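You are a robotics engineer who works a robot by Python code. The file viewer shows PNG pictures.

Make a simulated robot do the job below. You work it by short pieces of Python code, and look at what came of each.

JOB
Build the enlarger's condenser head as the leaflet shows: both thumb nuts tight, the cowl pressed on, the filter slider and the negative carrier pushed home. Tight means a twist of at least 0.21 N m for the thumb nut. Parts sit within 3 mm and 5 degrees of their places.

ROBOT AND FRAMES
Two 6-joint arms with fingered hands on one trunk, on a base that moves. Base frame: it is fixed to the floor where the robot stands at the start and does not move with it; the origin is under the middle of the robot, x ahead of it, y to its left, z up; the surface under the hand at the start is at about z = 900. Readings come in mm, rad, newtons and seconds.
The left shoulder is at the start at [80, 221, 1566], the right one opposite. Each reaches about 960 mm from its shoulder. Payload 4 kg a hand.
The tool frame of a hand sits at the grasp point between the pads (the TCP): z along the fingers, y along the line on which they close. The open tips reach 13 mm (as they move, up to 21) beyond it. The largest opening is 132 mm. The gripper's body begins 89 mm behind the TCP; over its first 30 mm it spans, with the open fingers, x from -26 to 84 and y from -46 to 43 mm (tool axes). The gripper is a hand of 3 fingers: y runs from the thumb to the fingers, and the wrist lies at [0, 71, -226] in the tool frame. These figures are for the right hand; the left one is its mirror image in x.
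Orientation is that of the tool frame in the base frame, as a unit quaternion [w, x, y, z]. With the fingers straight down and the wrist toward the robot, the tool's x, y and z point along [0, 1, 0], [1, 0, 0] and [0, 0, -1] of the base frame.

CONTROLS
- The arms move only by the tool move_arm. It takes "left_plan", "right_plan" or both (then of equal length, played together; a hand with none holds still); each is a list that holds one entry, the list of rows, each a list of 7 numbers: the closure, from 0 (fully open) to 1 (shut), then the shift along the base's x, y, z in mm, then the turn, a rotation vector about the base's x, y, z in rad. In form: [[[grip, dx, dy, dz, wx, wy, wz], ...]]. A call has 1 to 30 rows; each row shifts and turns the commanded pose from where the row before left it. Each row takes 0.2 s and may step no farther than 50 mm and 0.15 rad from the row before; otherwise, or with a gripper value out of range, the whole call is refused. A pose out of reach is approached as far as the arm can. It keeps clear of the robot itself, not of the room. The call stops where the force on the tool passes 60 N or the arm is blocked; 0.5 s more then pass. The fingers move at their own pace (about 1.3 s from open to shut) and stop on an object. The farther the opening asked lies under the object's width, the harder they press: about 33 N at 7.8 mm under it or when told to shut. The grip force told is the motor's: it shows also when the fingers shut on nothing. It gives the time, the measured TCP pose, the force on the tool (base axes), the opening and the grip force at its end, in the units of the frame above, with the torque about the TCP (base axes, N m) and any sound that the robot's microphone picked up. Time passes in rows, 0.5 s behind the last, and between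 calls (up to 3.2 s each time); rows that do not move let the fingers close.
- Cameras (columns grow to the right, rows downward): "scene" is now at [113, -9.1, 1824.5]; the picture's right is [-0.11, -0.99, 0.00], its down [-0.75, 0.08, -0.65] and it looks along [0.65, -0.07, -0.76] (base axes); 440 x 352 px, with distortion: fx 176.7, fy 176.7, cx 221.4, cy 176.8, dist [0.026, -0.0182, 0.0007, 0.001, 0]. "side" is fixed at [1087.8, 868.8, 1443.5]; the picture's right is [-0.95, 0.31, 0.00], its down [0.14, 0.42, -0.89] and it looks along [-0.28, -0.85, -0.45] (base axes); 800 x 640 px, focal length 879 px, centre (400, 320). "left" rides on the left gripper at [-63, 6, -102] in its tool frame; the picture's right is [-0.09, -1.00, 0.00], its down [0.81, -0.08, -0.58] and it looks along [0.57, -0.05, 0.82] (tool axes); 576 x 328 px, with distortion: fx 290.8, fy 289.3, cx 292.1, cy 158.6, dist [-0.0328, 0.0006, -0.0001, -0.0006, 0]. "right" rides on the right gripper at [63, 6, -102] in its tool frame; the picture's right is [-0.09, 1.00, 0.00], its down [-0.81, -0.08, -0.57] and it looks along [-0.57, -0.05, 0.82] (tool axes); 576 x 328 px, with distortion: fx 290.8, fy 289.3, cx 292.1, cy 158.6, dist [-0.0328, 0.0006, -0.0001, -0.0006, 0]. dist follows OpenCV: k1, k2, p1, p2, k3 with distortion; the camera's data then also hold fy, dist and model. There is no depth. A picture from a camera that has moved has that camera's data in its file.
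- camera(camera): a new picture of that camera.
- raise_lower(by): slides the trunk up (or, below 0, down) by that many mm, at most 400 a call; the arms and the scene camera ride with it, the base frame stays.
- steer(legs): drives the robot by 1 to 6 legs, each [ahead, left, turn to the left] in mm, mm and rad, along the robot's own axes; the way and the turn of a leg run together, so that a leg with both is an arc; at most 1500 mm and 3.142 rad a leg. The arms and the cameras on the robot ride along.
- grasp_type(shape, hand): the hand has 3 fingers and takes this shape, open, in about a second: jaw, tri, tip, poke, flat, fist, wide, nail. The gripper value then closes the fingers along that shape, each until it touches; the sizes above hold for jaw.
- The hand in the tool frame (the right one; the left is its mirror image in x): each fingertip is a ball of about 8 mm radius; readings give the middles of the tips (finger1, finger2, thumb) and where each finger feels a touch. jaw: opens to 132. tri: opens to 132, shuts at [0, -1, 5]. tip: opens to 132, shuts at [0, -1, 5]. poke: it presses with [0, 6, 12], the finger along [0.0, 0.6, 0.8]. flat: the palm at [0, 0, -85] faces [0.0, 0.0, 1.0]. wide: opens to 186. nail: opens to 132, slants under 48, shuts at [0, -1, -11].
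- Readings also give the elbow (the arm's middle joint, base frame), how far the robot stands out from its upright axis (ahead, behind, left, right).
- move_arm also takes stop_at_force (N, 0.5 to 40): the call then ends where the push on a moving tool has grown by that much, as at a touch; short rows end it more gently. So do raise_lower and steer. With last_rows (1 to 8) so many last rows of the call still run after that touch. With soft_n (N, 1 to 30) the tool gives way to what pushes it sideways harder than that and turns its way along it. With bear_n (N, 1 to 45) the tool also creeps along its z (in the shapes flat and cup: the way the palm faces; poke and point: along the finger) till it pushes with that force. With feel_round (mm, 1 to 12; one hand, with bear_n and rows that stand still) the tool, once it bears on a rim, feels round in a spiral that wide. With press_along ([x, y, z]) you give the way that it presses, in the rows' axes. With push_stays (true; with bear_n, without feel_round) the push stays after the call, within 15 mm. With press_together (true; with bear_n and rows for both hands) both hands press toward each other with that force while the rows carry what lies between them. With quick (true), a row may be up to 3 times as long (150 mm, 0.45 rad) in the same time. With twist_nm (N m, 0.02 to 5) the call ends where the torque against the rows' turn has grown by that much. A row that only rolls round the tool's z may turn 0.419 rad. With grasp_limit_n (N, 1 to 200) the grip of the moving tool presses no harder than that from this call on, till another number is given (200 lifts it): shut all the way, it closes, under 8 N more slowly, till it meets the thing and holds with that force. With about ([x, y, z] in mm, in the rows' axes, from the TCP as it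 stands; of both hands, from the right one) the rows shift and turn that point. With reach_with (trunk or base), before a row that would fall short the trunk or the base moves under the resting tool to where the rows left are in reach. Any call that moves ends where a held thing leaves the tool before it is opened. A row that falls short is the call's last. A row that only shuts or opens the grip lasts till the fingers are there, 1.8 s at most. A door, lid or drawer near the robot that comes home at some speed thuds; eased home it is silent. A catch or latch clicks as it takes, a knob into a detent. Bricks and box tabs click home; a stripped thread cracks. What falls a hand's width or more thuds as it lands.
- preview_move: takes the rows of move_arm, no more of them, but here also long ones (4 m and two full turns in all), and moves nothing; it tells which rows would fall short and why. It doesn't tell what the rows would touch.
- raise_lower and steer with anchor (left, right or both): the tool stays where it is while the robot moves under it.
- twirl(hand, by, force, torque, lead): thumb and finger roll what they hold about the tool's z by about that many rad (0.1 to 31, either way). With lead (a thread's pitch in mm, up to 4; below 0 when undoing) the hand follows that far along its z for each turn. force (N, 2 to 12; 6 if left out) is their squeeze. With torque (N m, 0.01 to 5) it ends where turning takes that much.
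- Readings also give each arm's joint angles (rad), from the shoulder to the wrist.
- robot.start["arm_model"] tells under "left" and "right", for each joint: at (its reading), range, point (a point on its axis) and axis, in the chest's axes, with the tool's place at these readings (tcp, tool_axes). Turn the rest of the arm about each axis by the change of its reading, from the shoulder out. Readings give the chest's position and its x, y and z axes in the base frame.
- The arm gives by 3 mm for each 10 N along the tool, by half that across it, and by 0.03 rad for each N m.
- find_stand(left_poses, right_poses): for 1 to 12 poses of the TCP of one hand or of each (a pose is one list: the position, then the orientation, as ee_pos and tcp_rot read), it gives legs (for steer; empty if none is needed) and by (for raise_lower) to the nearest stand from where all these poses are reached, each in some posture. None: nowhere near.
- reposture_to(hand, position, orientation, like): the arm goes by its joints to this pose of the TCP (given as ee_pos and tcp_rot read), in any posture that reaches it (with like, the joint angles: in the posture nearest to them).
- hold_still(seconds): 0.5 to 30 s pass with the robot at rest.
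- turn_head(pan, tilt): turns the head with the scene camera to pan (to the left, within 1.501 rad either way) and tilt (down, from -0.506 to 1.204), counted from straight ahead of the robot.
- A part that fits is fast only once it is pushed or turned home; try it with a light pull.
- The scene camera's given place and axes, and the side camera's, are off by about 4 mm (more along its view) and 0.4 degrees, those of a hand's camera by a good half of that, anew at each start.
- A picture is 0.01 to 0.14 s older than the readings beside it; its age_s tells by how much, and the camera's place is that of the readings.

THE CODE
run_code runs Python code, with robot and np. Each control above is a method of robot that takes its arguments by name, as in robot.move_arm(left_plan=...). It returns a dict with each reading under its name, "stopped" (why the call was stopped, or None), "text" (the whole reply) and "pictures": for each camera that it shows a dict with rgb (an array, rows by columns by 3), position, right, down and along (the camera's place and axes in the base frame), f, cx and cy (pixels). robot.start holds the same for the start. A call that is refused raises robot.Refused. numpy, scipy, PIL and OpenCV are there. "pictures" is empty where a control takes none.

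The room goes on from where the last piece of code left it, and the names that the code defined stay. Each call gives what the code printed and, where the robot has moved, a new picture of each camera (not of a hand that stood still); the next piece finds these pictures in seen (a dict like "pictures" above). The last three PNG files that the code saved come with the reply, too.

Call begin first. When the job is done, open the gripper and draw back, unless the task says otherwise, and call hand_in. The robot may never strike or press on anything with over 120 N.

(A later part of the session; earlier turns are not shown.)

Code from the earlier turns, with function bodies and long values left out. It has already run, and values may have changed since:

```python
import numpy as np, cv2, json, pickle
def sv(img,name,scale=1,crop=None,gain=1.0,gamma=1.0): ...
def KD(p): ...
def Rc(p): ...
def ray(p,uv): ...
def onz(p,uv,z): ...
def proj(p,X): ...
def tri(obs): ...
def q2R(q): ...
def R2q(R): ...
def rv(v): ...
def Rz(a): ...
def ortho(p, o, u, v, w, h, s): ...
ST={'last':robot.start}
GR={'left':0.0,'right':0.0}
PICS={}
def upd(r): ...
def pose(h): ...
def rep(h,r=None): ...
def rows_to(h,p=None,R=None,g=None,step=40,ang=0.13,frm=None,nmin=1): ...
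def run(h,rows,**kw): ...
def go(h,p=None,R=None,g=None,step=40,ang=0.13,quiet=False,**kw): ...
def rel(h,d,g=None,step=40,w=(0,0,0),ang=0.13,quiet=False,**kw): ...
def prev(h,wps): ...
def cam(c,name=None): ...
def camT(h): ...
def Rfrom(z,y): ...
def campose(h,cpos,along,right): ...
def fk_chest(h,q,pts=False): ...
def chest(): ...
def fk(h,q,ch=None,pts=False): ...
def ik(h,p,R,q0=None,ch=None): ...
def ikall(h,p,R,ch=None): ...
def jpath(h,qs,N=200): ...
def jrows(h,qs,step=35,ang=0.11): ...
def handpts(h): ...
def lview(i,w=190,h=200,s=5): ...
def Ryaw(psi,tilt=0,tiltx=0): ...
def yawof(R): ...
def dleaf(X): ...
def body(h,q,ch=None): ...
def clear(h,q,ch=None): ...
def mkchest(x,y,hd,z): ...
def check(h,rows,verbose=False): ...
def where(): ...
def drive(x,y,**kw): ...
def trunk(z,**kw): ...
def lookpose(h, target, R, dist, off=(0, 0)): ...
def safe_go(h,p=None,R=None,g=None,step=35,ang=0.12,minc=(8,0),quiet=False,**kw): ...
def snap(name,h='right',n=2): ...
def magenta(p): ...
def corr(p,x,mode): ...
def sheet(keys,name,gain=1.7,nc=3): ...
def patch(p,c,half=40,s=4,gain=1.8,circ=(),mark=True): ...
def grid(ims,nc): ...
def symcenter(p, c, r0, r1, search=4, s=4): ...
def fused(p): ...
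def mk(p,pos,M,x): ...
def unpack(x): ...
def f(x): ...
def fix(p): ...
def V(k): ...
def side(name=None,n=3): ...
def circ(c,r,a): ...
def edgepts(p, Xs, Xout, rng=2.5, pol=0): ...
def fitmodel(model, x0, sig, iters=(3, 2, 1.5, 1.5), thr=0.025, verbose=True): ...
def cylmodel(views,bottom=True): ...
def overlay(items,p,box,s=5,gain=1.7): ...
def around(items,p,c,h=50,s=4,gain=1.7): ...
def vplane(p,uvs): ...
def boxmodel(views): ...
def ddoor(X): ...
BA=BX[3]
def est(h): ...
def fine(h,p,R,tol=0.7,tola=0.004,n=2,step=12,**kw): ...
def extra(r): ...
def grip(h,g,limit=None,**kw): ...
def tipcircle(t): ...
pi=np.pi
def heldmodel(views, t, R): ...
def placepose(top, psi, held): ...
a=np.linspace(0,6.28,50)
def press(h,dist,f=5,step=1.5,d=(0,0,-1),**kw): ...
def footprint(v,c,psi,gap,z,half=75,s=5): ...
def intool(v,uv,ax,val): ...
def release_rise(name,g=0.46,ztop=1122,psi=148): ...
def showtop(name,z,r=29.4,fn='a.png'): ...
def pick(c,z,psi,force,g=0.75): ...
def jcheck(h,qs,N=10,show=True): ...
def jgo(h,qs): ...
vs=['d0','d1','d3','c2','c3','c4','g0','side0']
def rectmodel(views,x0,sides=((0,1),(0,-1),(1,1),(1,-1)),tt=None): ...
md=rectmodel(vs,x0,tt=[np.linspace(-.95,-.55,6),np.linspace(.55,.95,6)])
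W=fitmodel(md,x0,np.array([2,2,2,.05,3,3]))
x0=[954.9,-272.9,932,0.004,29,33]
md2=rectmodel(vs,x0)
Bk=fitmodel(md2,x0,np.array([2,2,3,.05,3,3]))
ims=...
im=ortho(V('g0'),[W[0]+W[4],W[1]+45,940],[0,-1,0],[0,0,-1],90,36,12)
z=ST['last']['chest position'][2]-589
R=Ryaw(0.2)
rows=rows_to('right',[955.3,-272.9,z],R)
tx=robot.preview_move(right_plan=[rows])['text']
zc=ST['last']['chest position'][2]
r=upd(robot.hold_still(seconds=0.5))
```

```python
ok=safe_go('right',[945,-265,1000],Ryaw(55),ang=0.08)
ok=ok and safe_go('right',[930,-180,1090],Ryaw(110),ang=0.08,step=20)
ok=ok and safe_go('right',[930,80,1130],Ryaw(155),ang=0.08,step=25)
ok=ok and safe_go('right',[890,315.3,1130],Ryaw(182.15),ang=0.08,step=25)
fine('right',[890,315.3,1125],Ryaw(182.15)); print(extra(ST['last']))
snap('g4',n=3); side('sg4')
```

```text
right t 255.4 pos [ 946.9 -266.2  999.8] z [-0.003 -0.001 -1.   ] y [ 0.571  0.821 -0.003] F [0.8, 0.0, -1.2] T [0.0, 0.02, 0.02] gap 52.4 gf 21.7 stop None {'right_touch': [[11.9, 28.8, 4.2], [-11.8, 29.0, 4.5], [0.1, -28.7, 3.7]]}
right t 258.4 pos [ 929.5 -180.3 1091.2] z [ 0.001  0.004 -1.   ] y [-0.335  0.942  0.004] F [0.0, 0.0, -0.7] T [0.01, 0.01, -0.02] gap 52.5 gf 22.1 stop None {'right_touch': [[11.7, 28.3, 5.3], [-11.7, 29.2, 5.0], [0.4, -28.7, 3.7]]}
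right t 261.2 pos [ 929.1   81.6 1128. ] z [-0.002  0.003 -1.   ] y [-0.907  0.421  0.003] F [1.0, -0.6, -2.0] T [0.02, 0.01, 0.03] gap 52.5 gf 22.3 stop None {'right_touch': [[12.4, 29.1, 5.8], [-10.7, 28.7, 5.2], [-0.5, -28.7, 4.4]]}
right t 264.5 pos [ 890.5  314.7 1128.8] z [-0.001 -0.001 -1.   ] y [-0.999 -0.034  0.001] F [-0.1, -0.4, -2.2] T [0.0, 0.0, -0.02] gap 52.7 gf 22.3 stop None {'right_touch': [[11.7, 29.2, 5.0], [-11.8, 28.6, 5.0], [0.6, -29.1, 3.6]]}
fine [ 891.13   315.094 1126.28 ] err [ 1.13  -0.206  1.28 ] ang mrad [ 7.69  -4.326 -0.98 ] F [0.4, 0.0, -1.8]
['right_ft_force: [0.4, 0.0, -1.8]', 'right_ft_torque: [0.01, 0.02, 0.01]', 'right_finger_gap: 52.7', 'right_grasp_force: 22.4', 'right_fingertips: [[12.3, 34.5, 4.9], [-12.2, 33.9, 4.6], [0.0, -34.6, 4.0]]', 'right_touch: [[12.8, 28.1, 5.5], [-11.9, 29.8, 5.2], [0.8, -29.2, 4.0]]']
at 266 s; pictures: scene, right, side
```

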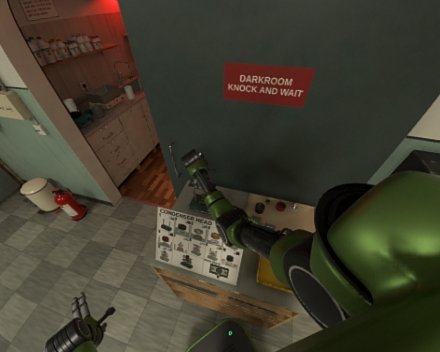

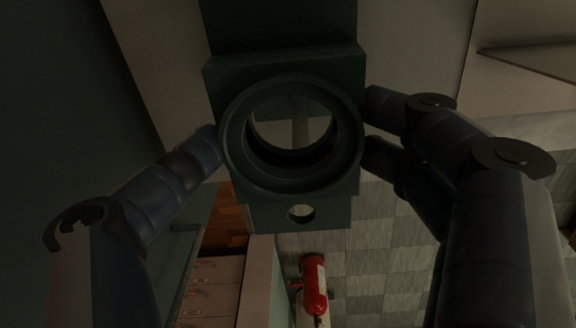

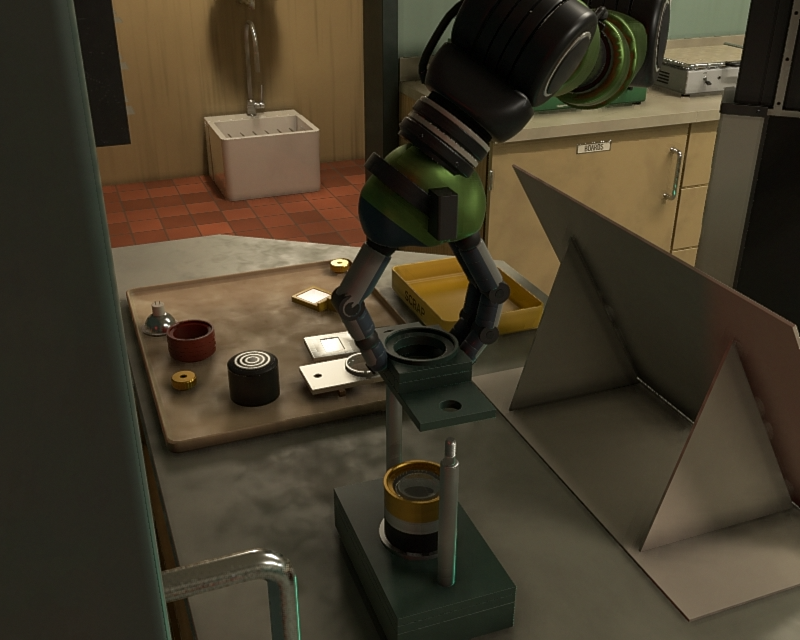

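```python
def seg3(a,b,out,n=10,f=0.08):
    a,b=np.array(a,float),np.array(b,float); A=a+(b-a)*np.linspace(f,1-f,n)[:,None]; return A,A+np.array(out,float)
def arc3(c,r,a1,a2,n=16):
    a=np.linspace(a1,a2,n); return circ(c,r,a),circ(c,r+1,a)
def rigid(edges,R0=np.eye(3)):
    # edges: list of (view, (A,B), pol) in the part's frame; x = position, rotation vector
    def model(x):
        R=rv(x[3:6])@R0
        return [(V(v),A@R.T+x[:3],B@R.T+x[:3],pol) for v,(A,B),pol in edges]
    return model
def showfit(md,x,specs,fn='a.png',extra_=()):
    sv(np.hstack([around([A for p,A,B,_ in md(x) if p is V(v)]+list(extra_),V(v),c,h,s,g) for v,c,h,s,g in specs]),fn)
# bridge frame: origin at centre of wing top, x to the door, y to the left
hx,hy,hb,zb=28.9,75.1,33.1,16.7
def bridge_edges(hv,svw):
    E=[]
    if hv:
        E+=[(hv,seg3([-hx,hy,0],[hx,hy,0],[0,1,0]),0),(hv,seg3([hx,50,0],[hx,hy,0],[1,0,0],6),0),(hv,seg3([-hx,50,0],[-hx,hy,0],[-1,0,0],6),0),
            (hv,seg3([hx,-hb,zb],[hx,-15,zb],[1,0,0],5),0),(hv,seg3([hx,15,zb],[hx,hb,zb],[1,0,0],5),0),(hv,seg3([-hx,-55,0],[-hx,-36,0],[-1,0,0],6),0),(hv,seg3([hx,-55,0],[hx,-36,0],[1,0,0],6),0),(hv,seg3([-hx,-hb,zb],[hx,-hb,zb],[0,-1,0]),0),(hv,arc3([0,60.1,0],7.75,-0.3,-2.8,10),0)]
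    if svw:
        E+=[(svw,seg3([-hx,hy,0],[hx,hy,0],[0,1,0]),0),(svw,seg3([-hx,hb,0],[-hx,hy,0],[-1,0,0]),0),(svw,seg3([hx,hb,-6],[hx,hy,-6],[1,0,0]),0),(svw,seg3([hx,-hb,-6],[hx,hb,-6],[1,0,0]),0),(svw,seg3([-hx,hb,zb],[hx,hb,zb],[0,1,0]),0),(svw,seg3([-hx,hb,0],[hx,hb,0],[0,1,0]),0),(svw,arc3([0,60.1,0],7.75,0,6.2,16),0)]
    return E
t,R=est('right')
md=rigid(bridge_edges('g4','sg4'),Rz(BA)); x=fitmodel(md,list(t-[0,0,17.5])+[0,0,0],np.array([3,3,3,.03,.03,.03]),thr=0.012)
showfit(md,x,[('g4',t,130,3,2.8),('sg4',t-[0,0,10],65,6,2)])
print(t,R, 'in tool',R.T@(x[:3]-t))
def postmodel(views):
    def model(x):
        out=[]
        for v in views:
            p=V(v)
            for c in (x[0:2],x[2:4]):
                d=c-p['position'][:2]; dd=np.linalg.norm(d); d=d/dd; s_=x[4]/dd
                for sg in (1,-1):
                    nr=np.array([-d[1],d[0]])*sg*np.sqrt(1-s_*s_)-d*s_; e=c+nr*x[4]
                    A,B=seg3([e[0],e[1],965],[e[0],e[1],1055],[nr[0],nr[1],0],12,0); out.append((p,A,B,0))
        return out
    return model
pm=postmodel(['b0','b2','b3','side0']); PO=fitmodel(pm,[892,255.3,887.7,375.2,7],np.array([2,2,2,2,.5])); print((PO[:2]+PO[2:4])/2,np.linalg.norm(PO[:2]-PO[2:4]),np.degrees(np.arctan2(PO[0]-PO[2],PO[3]-PO[1])))
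```

```text
[ 891.617  316.051 1108.377    0.013    0.001    0.002] n 109 of 140 med 0.285
[ 891.13   315.094 1126.28 ] [[ 0.037 -0.999  0.004]
 [-0.999 -0.037  0.008]
 [-0.008 -0.005 -1.   ]] in tool [-0.804 -0.439 17.911]
[891.991 254.938 887.402 374.995   7.002] n 171 of 192 med 0.115
[889.697 314.967] 120.14514782917914 2.1890599775111803
at 266 s; pictures: a.png
```

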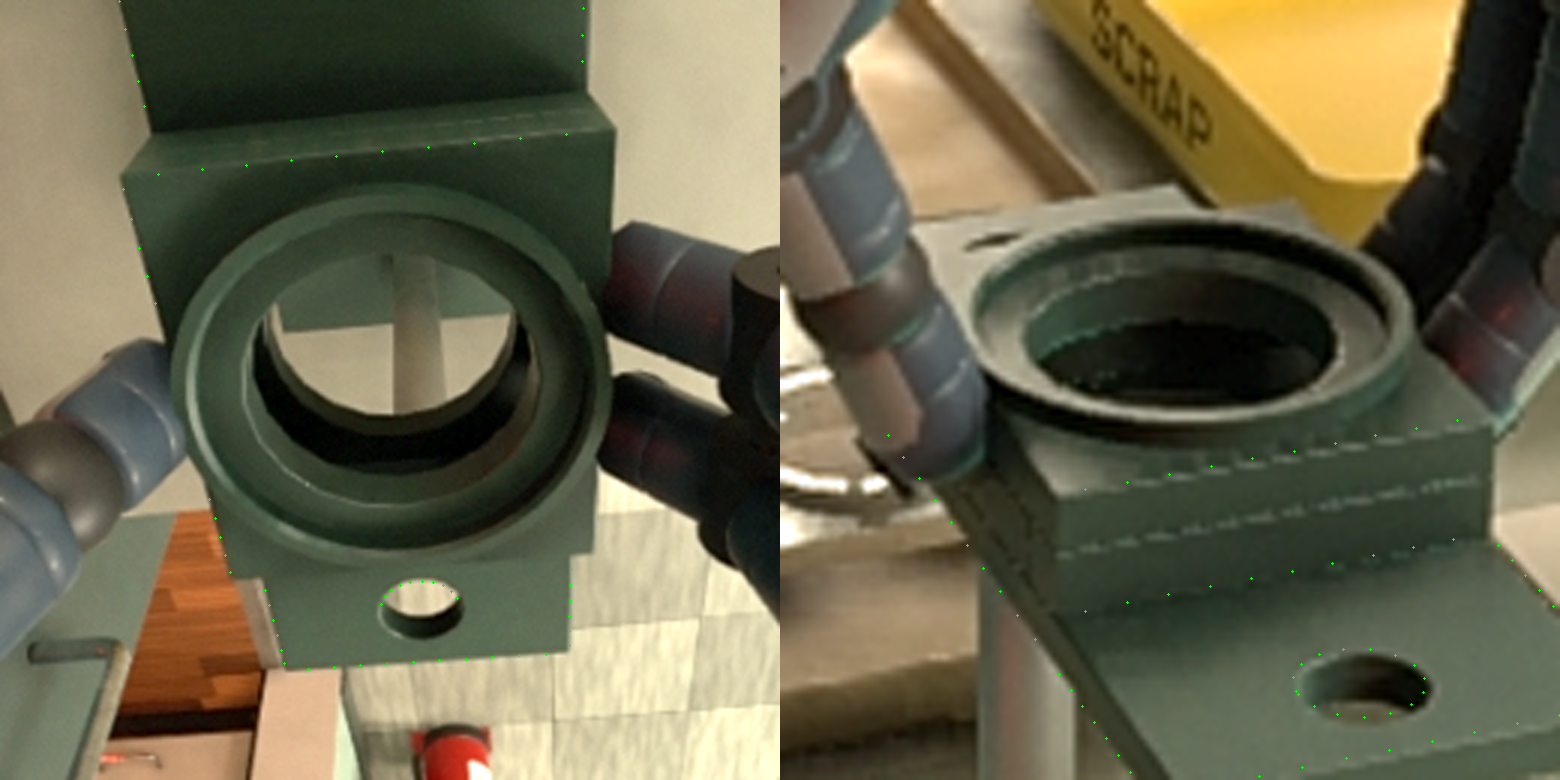

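```python
Hb=(R.T@(x[:3]-t), R.T@rv(x[3:6])@Rz(BA))   # bridge in the tool frame
Hb=(Hb[0]+[0,0.3,0],Hb[1])
def toolfor(H,p,Rw):
    R=Rw@H[1].T; return np.array(p)-R@H[0],R
AX=[889.8,315.1]
pp,Rp=toolfor(Hb,AX+[1092],Rz(BA)); fine('right',pp,Rp,step=6,stop_at_force=4)
pp,Rp=toolfor(Hb,AX+[1070],Rz(BA)); fine('right',pp,Rp,step=4,stop_at_force=4,tol=0.9)
snap('g5',n=3); side('sg5'); t,R=est('right')
md=rigid(bridge_edges('g5','sg5'),Rz(BA)); x=fitmodel(md,list(t+R@Hb[0])+[0,0,0],np.array([3,3,3,.03,.03,.03]),thr=0.012)
studs=[circ([PO[i],PO[i+1],z],4,a[::3]) for i in (0,2) for z in (1070,1077)]
showfit(md,x,[('g5',[887.4,375,1070],50,8,2.8),('sg5',t-[0,0,10],80,5,2)],extra_=studs)
```

```text
fine [ 889.889  314.755 1108.762] err [ 0.294  0.373 -1.153] ang mrad [1.304 1.103 2.098] F [0.0, -0.3, -2.3]
fine [ 889.995  314.489 1086.671] err [ 0.4    0.107 -1.243] ang mrad [-0.731  1.291  0.232] F [-0.2, 0.3, -1.7]
[ 890.344  314.929 1069.363   -0.006   -0.013   -0.004] n 125 of 140 med 0.285
at 270 s; pictures: scene, right, side, a.png
```

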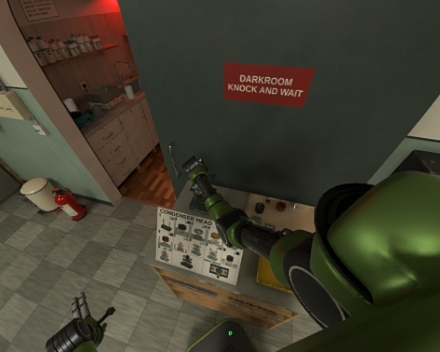

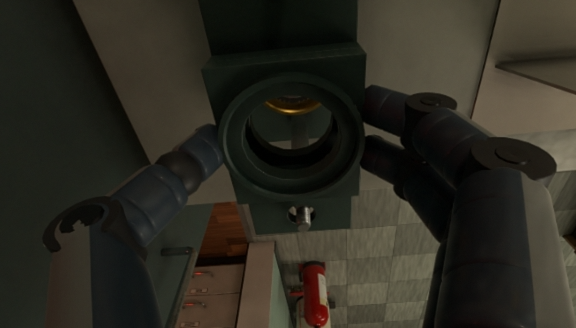

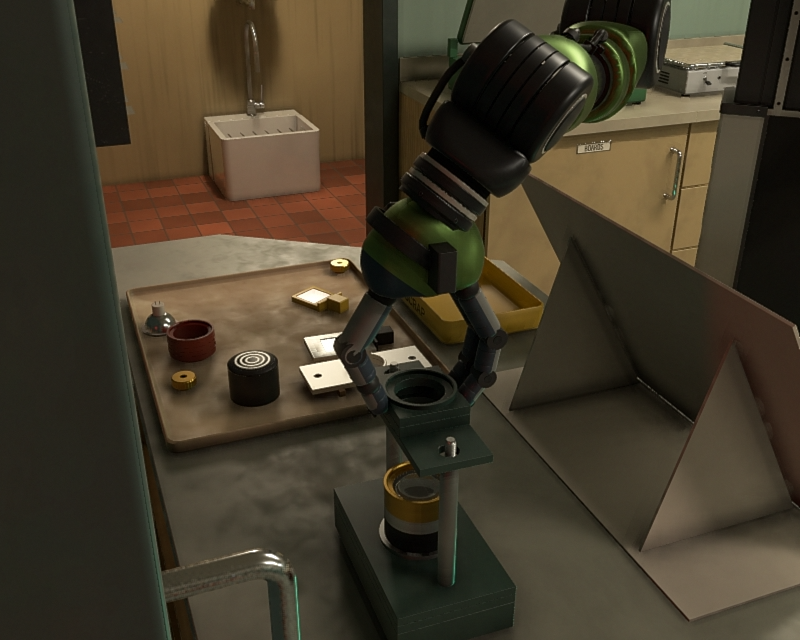

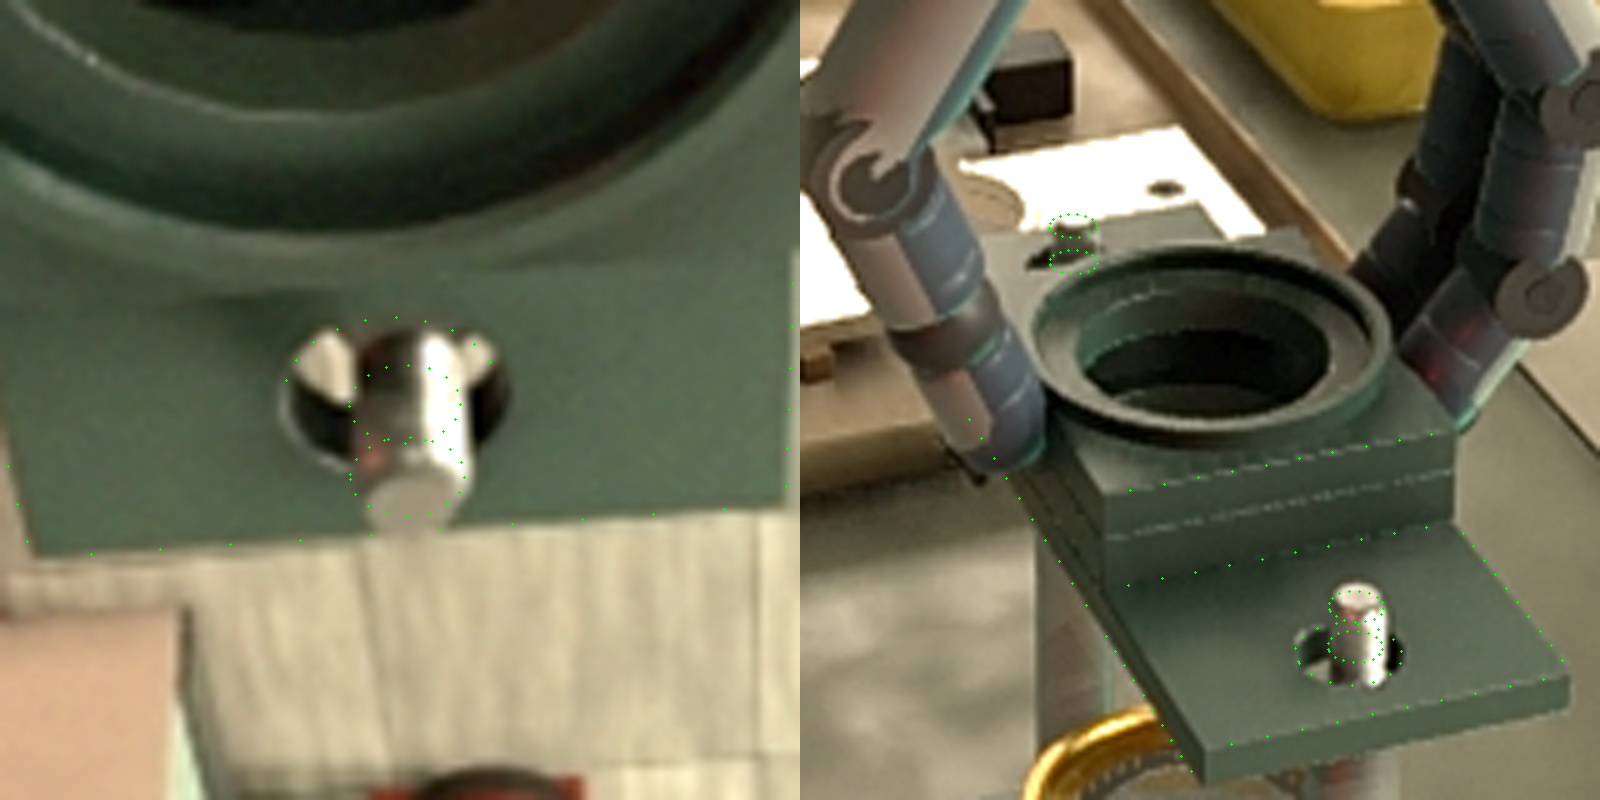

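```python
run('right',[[GR['right'],-1.3,0.1,-1,0,0.003,0.002]])
r,t,R=press('right',18,4,1.5); print('wing top',t+R@Hb[0])
if not r['stopped']:
    r,t,R=press('right',32,5,4); print('wing top',t+R@Hb[0])
    if not r['stopped']:
        r,t,R=press('right',18,5,1.5); print('wing top',t+R@Hb[0])
print(extra(r)); sv(around([],side('sg6'),t-[0,0,20],85,5),'a.png')
```

```text
press [ 889.27   316.712 1068.696] [ 0.004 -0.003 -1.   ] F [-0.1, -0.6, -1.2] T [0.0, 0.01, 0.0]  []
wing top [ 889.447  317.463 1050.783]
press [ 890.238  315.068 1037.335] [ 0.003 -0.005 -1.   ] F [-0.8, -0.7, -1.6] T [0.0, 0.0, 0.01]  []
wing top [ 890.402  315.777 1019.42 ]
press [ 888.068  316.114 1025.362] [ 0.001 -0.004 -1.   ] F [-0.1, -0.6, 0.3] T [-0.01, 0.05, -0.01] stopped in row 11 (right hand): the forc []
wing top [ 888.2    316.857 1007.449]
['right_ft_force: [-0.1, -0.6, 0.3]', 'right_ft_torque: [-0.01, 0.05, -0.01]', 'right_finger_gap: 52.7', 'right_grasp_force: 21.8', 'right_fingertips: [[12.3, 34.5, 4.9], [-12.2, 33.9, 4.6], [-0.6, -34.7, 4.0]]', 'right_touch: [[11.8, 29.2, 5.4], [-12.5, 28.5, 5.3], [0.1, -29.1, 2.7]]', "stopped in row 11 (right hand): the force on the tool changed by as much as was asked; the commanded pose now lies on the row's line, as far along as the tool got"]
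at 278 s; pictures: scene, right, side, a.png
```

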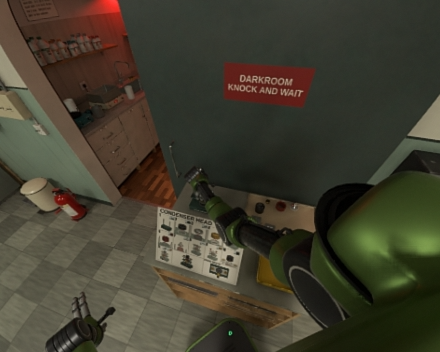

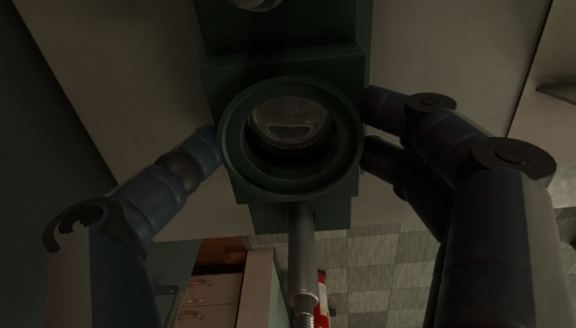

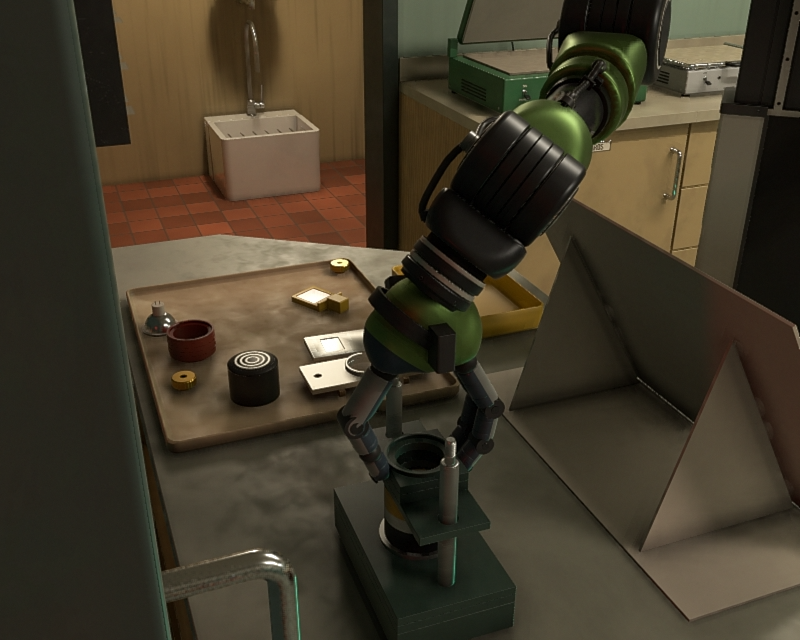

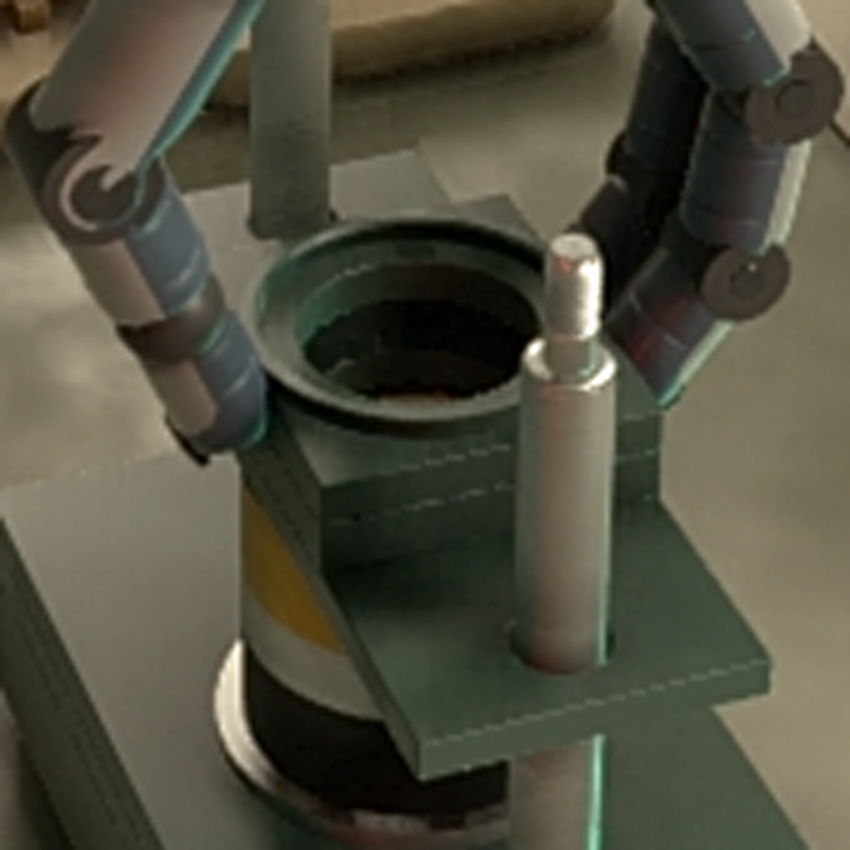

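```python
release_rise('k7',g=0.44,psi=182.15); showtop('k7',1027.7)
md=rigid(bridge_edges(None,'sk7'),Rz(BA)); xb=fitmodel(md,[889.7,315.2,1007.2,0,0,0],np.array([1,1,3,.03,.03,.03]),thr=0.012)
safe_go('right',[940,100,1125],Ryaw(150))
safe_go('right',[1025,-143,1040],Ryaw(135),g=0.44)
trunk(1545)
fine('right',[1032.7,-143,985],Ryaw(135))
snap('k8',n=3); side('sk8')
sv(np.hstack([footprint('k8',(1032.7,-143),135,73,939.5),footprint('sk8',(1032.7,-143),135,73,939.5)]),'b.png')
```

```text
['right_ft_force: [-0.1, -0.5, -0.3]', 'right_mean force: [-0.2, 0.32, 0.41]', 'right_ft_torque: [0.01, 0.03, -0.03]', 'right_finger_gap: 72.6', 'right_grasp_force: 0.0', 'right_fingertips: [[11.8, 46.1, 5.7], [-11.8, 44.5, 4.8], [-0.1, -46.2, 2.9]]']
right t 283.0 pos [ 889.3  316.3 1123. ] z [-0.009  0.003 -1.   ] y [-0.999 -0.034  0.008] F [-0.5, 0.1, 0.1] T [0.01, 0.01, 0.01] gap 72.7 gf 0.0 stop None {}
[ 889.22   318.007 1006.738    0.043   -0.017   -0.028] n 67 of 76 med 0.135
right t 285.2 pos [ 938.2  102.2 1124.2] z [ 0.002  0.001 -1.   ] y [-0.867  0.498 -0.001] F [-0.5, -0.6, 0.6] T [0.01, -0.01, 0.03] gap 72.7 gf 0.0 stop None {}
right t 287.5 pos [1026.5 -143.6 1040.5] z [-0.004 -0.002 -1.   ] y [-0.707  0.707  0.002] F [0.7, -0.1, 0.2] T [-0.02, 0.02, 0.05] gap 72.7 gf 0.0 stop None {}
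trunk None [204.5, -59.3, 1547.1] [-797.0, 43.0]
fine [1033.113 -142.491  984.706] err [ 0.413  0.509 -0.294] ang mrad [ 8.247 -2.854  0.964] F [0.0, 1.0, -0.6]
at 291 s; pictures: scene, right, left, side, a.png, b.png
```

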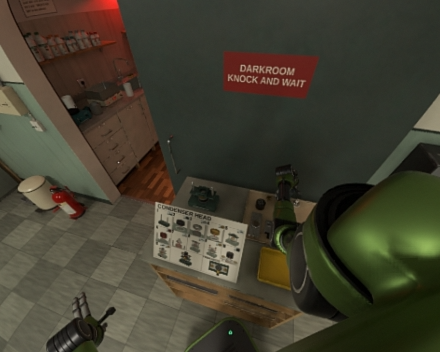

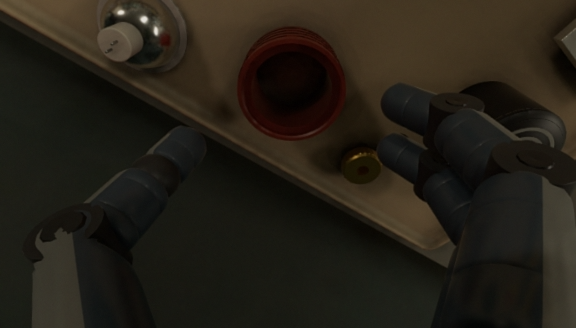

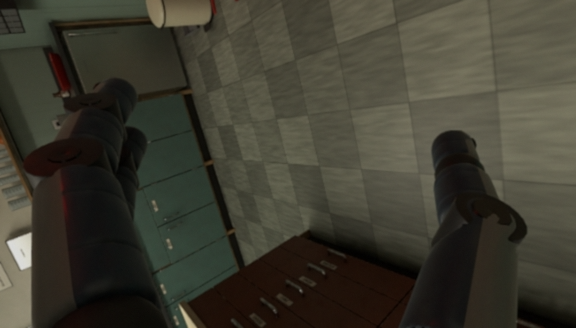

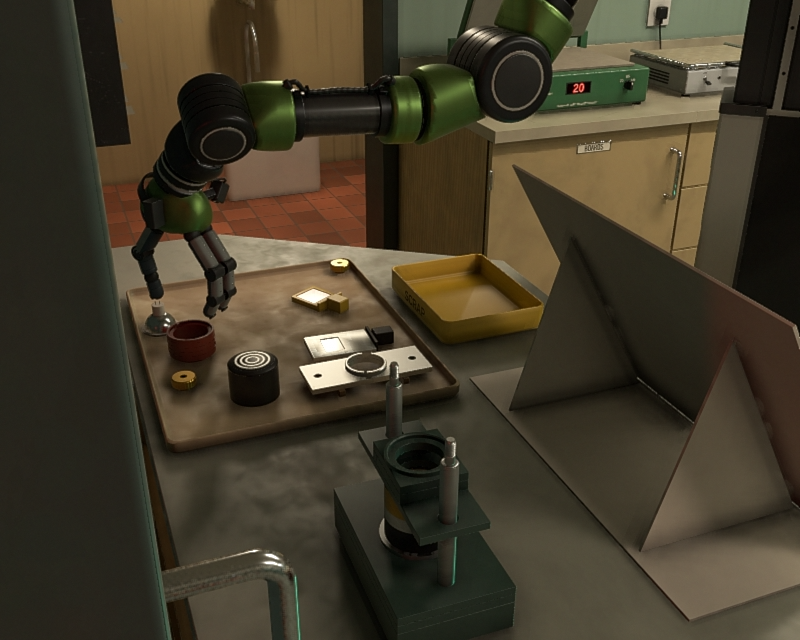

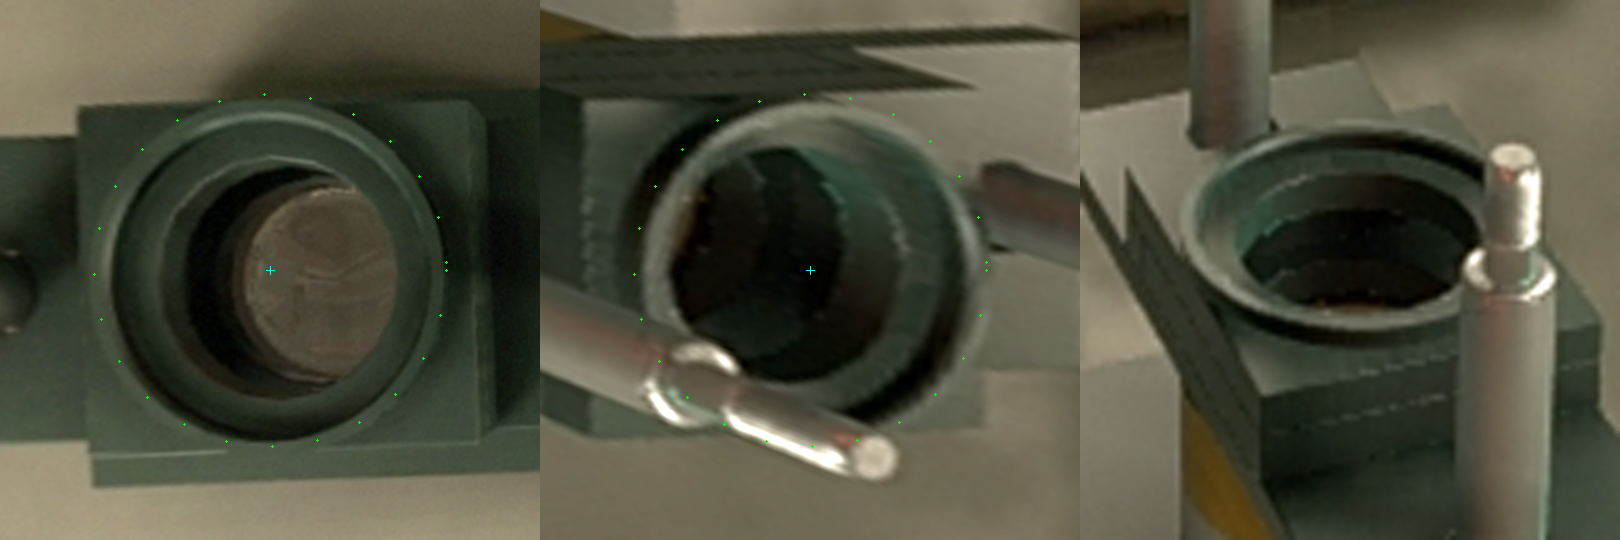

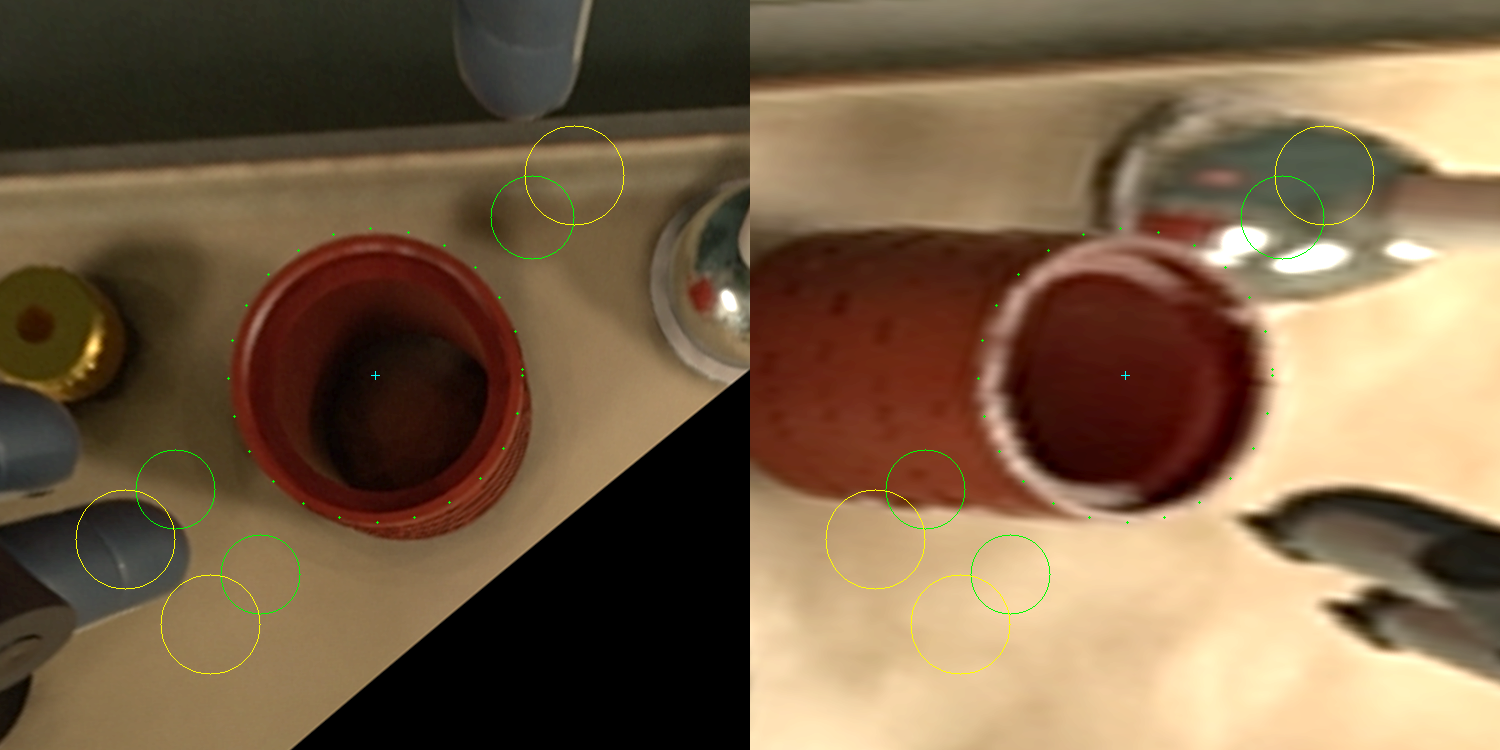

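```python
if pick((1032.3,-144.0),933,135,15):
    trunk(1585)
    safe_go('right',[960,60,1135],Ryaw(145),step=30)
    pp,Rp=placepose([890,315.6,1135],155,[0,1.5,-6.5,0,0]); safe_go('right',pp,Rp,step=25)
    r=upd(robot.hold_still(seconds=0.5)); print(extra(r))
    snap('h5',n=3); side('sh5'); t,R=est('right'); tc=tipcircle(r['right_fingertips'])[0]
    md=heldmodel([('h5',[(0,-pi,pi,60,0),(1,pi-1,pi+1,18,0)]),('sh5',[(0,-1.2,1.2,14,0),(1,pi-1.3,pi+1.3,16,0)])],t,R)
    x=fitmodel(md,[-0.5,1.3,-6.3,0,0,29.45,30],np.array([2,2,2,.04,.04,.1,1]),iters=(3,2,1.2,1),thr=0.012); print('top',t+R@x[:3])
    sv(np.hstack([around([A for p,A,B,_ in md(x) if p is V(v)],V(v),t,h,s,2.0) for v,h,s in [('h5',100,4),('sh5',50,8)]]),'a.png')
```

```text
fine [1031.242 -144.154  953.717] err [-1.058 -0.154  0.717] ang mrad [-1.014 -2.895  0.381] F [0.5, 0.5, 0.7]
fine [1032.755 -143.44   934.285] err [0.455 0.56  1.285] ang mrad [-1.027 -2.256  0.607] F [-0.6, -0.1, 0.1]
['right_ft_force: [-0.3, -0.5, -0.5]', 'right_mean force: [-0.31, 0.03, 0.08]', 'right_ft_torque: [0.01, -0.03, 0.0]', 'right_finger_gap: 51.3', 'right_grasp_force: 15.2', 'right_fingertips: [[11.2, 33.7, 4.8], [-12.1, 34.4, 4.5], [0.0, -34.0, 2.8]]', 'right_touch: [[10.7, 28.5, 5.1], [-10.9, 29.2, 4.6], [0.3, -26.7, 3.7]]']
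(array([-1.442,  1.015]), np.float64(27.044774530883096))
['right_ft_force: [0.2, 0.1, -0.9]', 'right_ft_torque: [0.02, -0.02, -0.03]', 'right_finger_gap: 51.3', 'right_grasp_force: 14.9', 'right_fingertips: [[11.2, 33.7, 4.8], [-12.1, 34.4, 4.5], [0.3, -32.9, 3.6]]', 'right_touch: [[10.7, 29.1, 5.4], [-10.7, 28.9, 5.1], [0.3, -26.9, 4.1]]']
trunk None [205.2, -59.2, 1580.0] [-835.0, 5.0]
right t 304.3 pos [ 960.3   59.3 1136.8] z [ 0.002  0.005 -1.   ] y [-0.819  0.573  0.002] F [0.8, 0.4, -0.8] T [0.02, 0.01, -0.02] gap 51.4 gf 15.0 stop None {'right_touch': [[9.5, 28.6, 5.2], [-11.4, 28.1, 5.3], [-1.1, -28.9, 4.0]]}
right t 307.5 pos [ 888.5  313.1 1125.9] z [-0.003 -0.007 -1.   ] y [-0.907  0.421 -0.   ] F [0.0, 0.0, -0.5] T [-0.01, -0.02, -0.01] gap 51.0 gf 15.2 stop None {'right_touch': [[10.5, 28.7, 5.3], [-10.9, 28.5, 5.0], [0.3, -27.5, 3.7]]}
['right_ft_force: [-0.7, -0.4, -1.4]', 'right_mean force: [0.12, 0.17, -0.53]', 'right_ft_torque: [0.02, -0.01, 0.03]', 'right_finger_gap: 51.0', 'right_grasp_force: 15.4', 'right_fingertips: [[11.2, 33.7, 4.8], [-12.1, 34.4, 4.5], [-0.6, -33.6, 4.5]]', 'right_touch: [[9.9, 28.0, 6.0], [-10.7, 28.4, 4.2], [-0.1, -28.4, 4.3]]']
[-1.588  1.291 -4.357  0.013 -0.034 29.99  29.501] n 92 of 108 med 0.22
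top [ 888.868  314.446 1130.678]
at 308 s; pictures: scene, right, left, side, a.png
```

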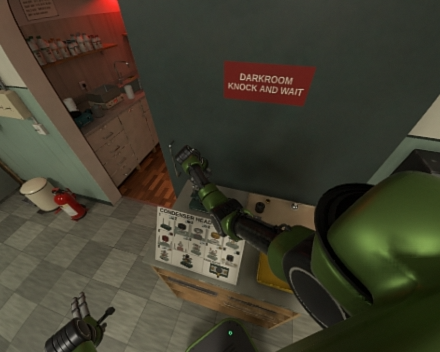

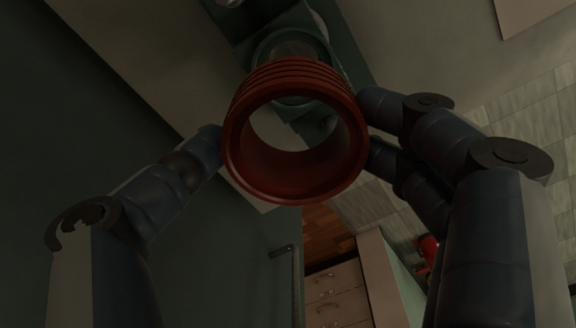

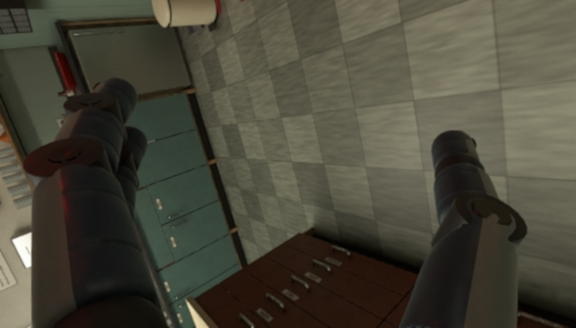

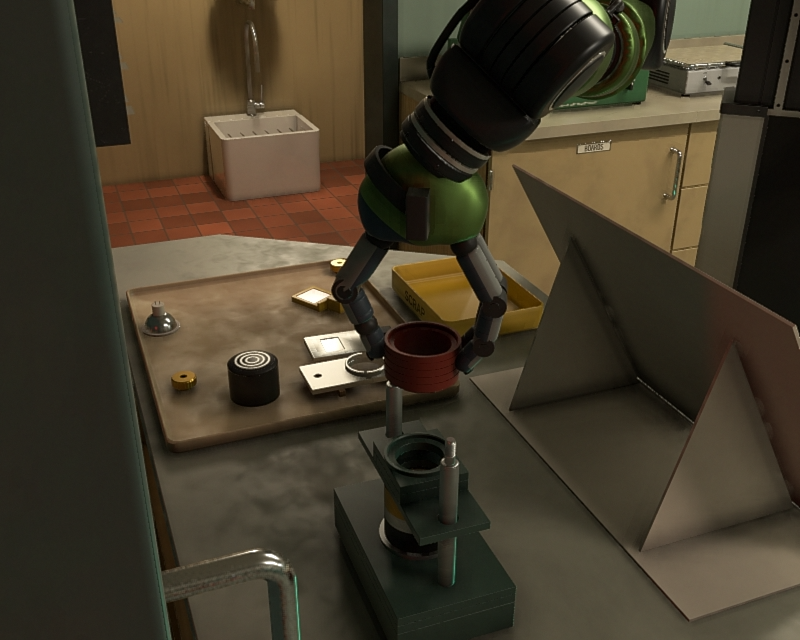

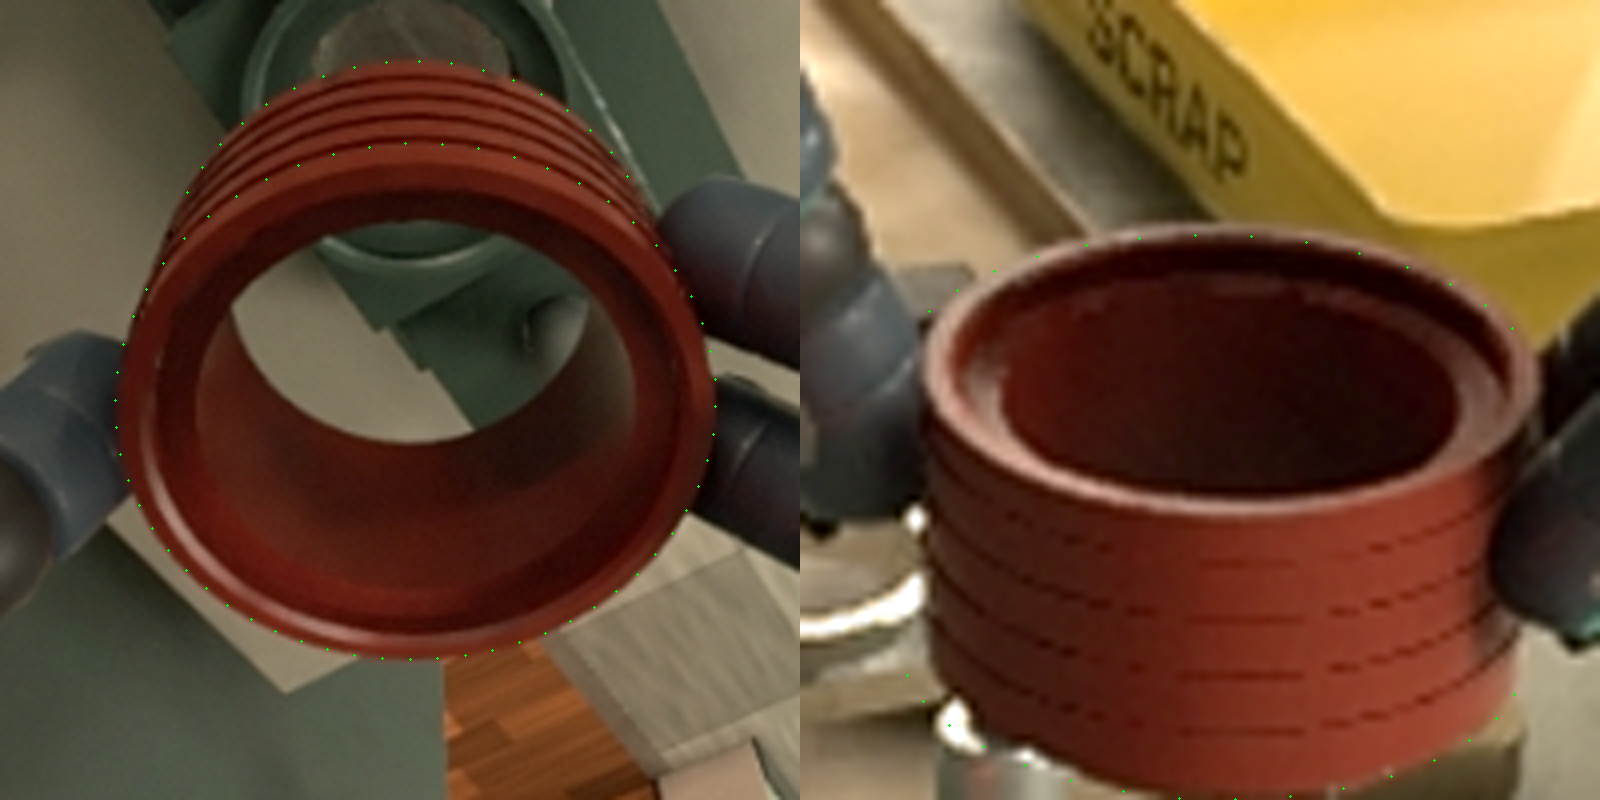

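```python
md=heldmodel([('h5',[(0,-1.5,1.5,30,0),(0,pi-1.1,pi+1.1,20,1),(1,pi-1,pi+1,18,0)]),('sh5',[(0,pi-1.2,pi+1.2,14,-1),(0,-1.2,1.2,14,0),(1,pi-1.3,pi+1.3,16,0)])],t,R)
x=fitmodel(md,[-2.0,1.3,-5.5,0,0,29.45,30],np.array([1,1,1,.02,.02,.05,.5]),iters=(1.5,1.2,1),thr=0.012); print('top',t+R@x[:3])
sv(np.hstack([around([A for p,A,B,_ in md(x) if p is V(v)],V(v),t+[0,0,-5],h,s,2.0) for v,h,s in [('h5',100,4),('sh5',50,8)]]),'a.png')
HELD=x.copy()
trunk(1555,anchor='right')
AX=[890.0,315.5]
pp,Rp=placepose(AX+[1085],155,HELD); print(check('right',rows_to('right',pp-[0,0,30],Rp)))
fine('right',pp,Rp,n=1,stop_at_force=5)
pp,Rp=placepose(AX+[1069],155,HELD); fine('right',pp,Rp,stop_at_force=5,step=5)
r,t,R=press('right',15,4); print('top',t+R@HELD[:3]); print(extra(r))
sv(around([circ([889.7,315.4,1057.5],29.4,a)],side('sh2'),[890,315,1040],60,7),'b.png')
```

```text
[-2.082  1.364 -5.353  0.014  0.001 29.507 30.192] n 80 of 112 med 0.19
top [ 889.014  314.931 1131.671]
trunk None [206.1, -58.2, 1558.7] [-811.0, 29.0]
([81, 168, np.float64(0.5), 0], array([ 0.016,  0.757,  0.   ,  0.818, -0.666, -1.408, -1.779]))
fine [ 890.99   313.85  1079.929] err [0.701 0.776 0.304] ang mrad [ 1.032 -1.04   0.57 ] F [-0.4, -0.1, -0.6]
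fine [ 889.837  312.347 1062.988] err [-0.452 -0.727 -0.638] ang mrad [ 0.115 -1.329  0.271] F [-0.7, 0.3, -0.9]
press [ 890.262  313.962 1053.396] [-0.01   0.007 -1.   ] F [0.3, 0.4, 0.6] T [-0.01, -0.03, 0.01] stopped in row 10 (right hand): the forc []
top [ 889.956  316.388 1058.769]
['right_ft_force: [0.3, 0.4, 0.6]', 'right_ft_torque: [-0.01, -0.03, 0.01]', 'right_finger_gap: 51.4', 'right_grasp_force: 14.8', 'right_fingertips: [[11.9, 33.3, 4.6], [-12.1, 34.4, 4.5], [-0.6, -33.6, 4.5]]', 'right_touch: [[9.7, 28.0, 4.8], [-11.3, 27.6, 4.6], [-0.9, -27.7, 3.5]]', "stopped in row 10 (right hand): the force on the tool changed by as much as was asked; the commanded pose now lies on the row's line, as far along as the tool got"]
at 316 s; pictures: scene, right, left, side, a.png, b.png
```

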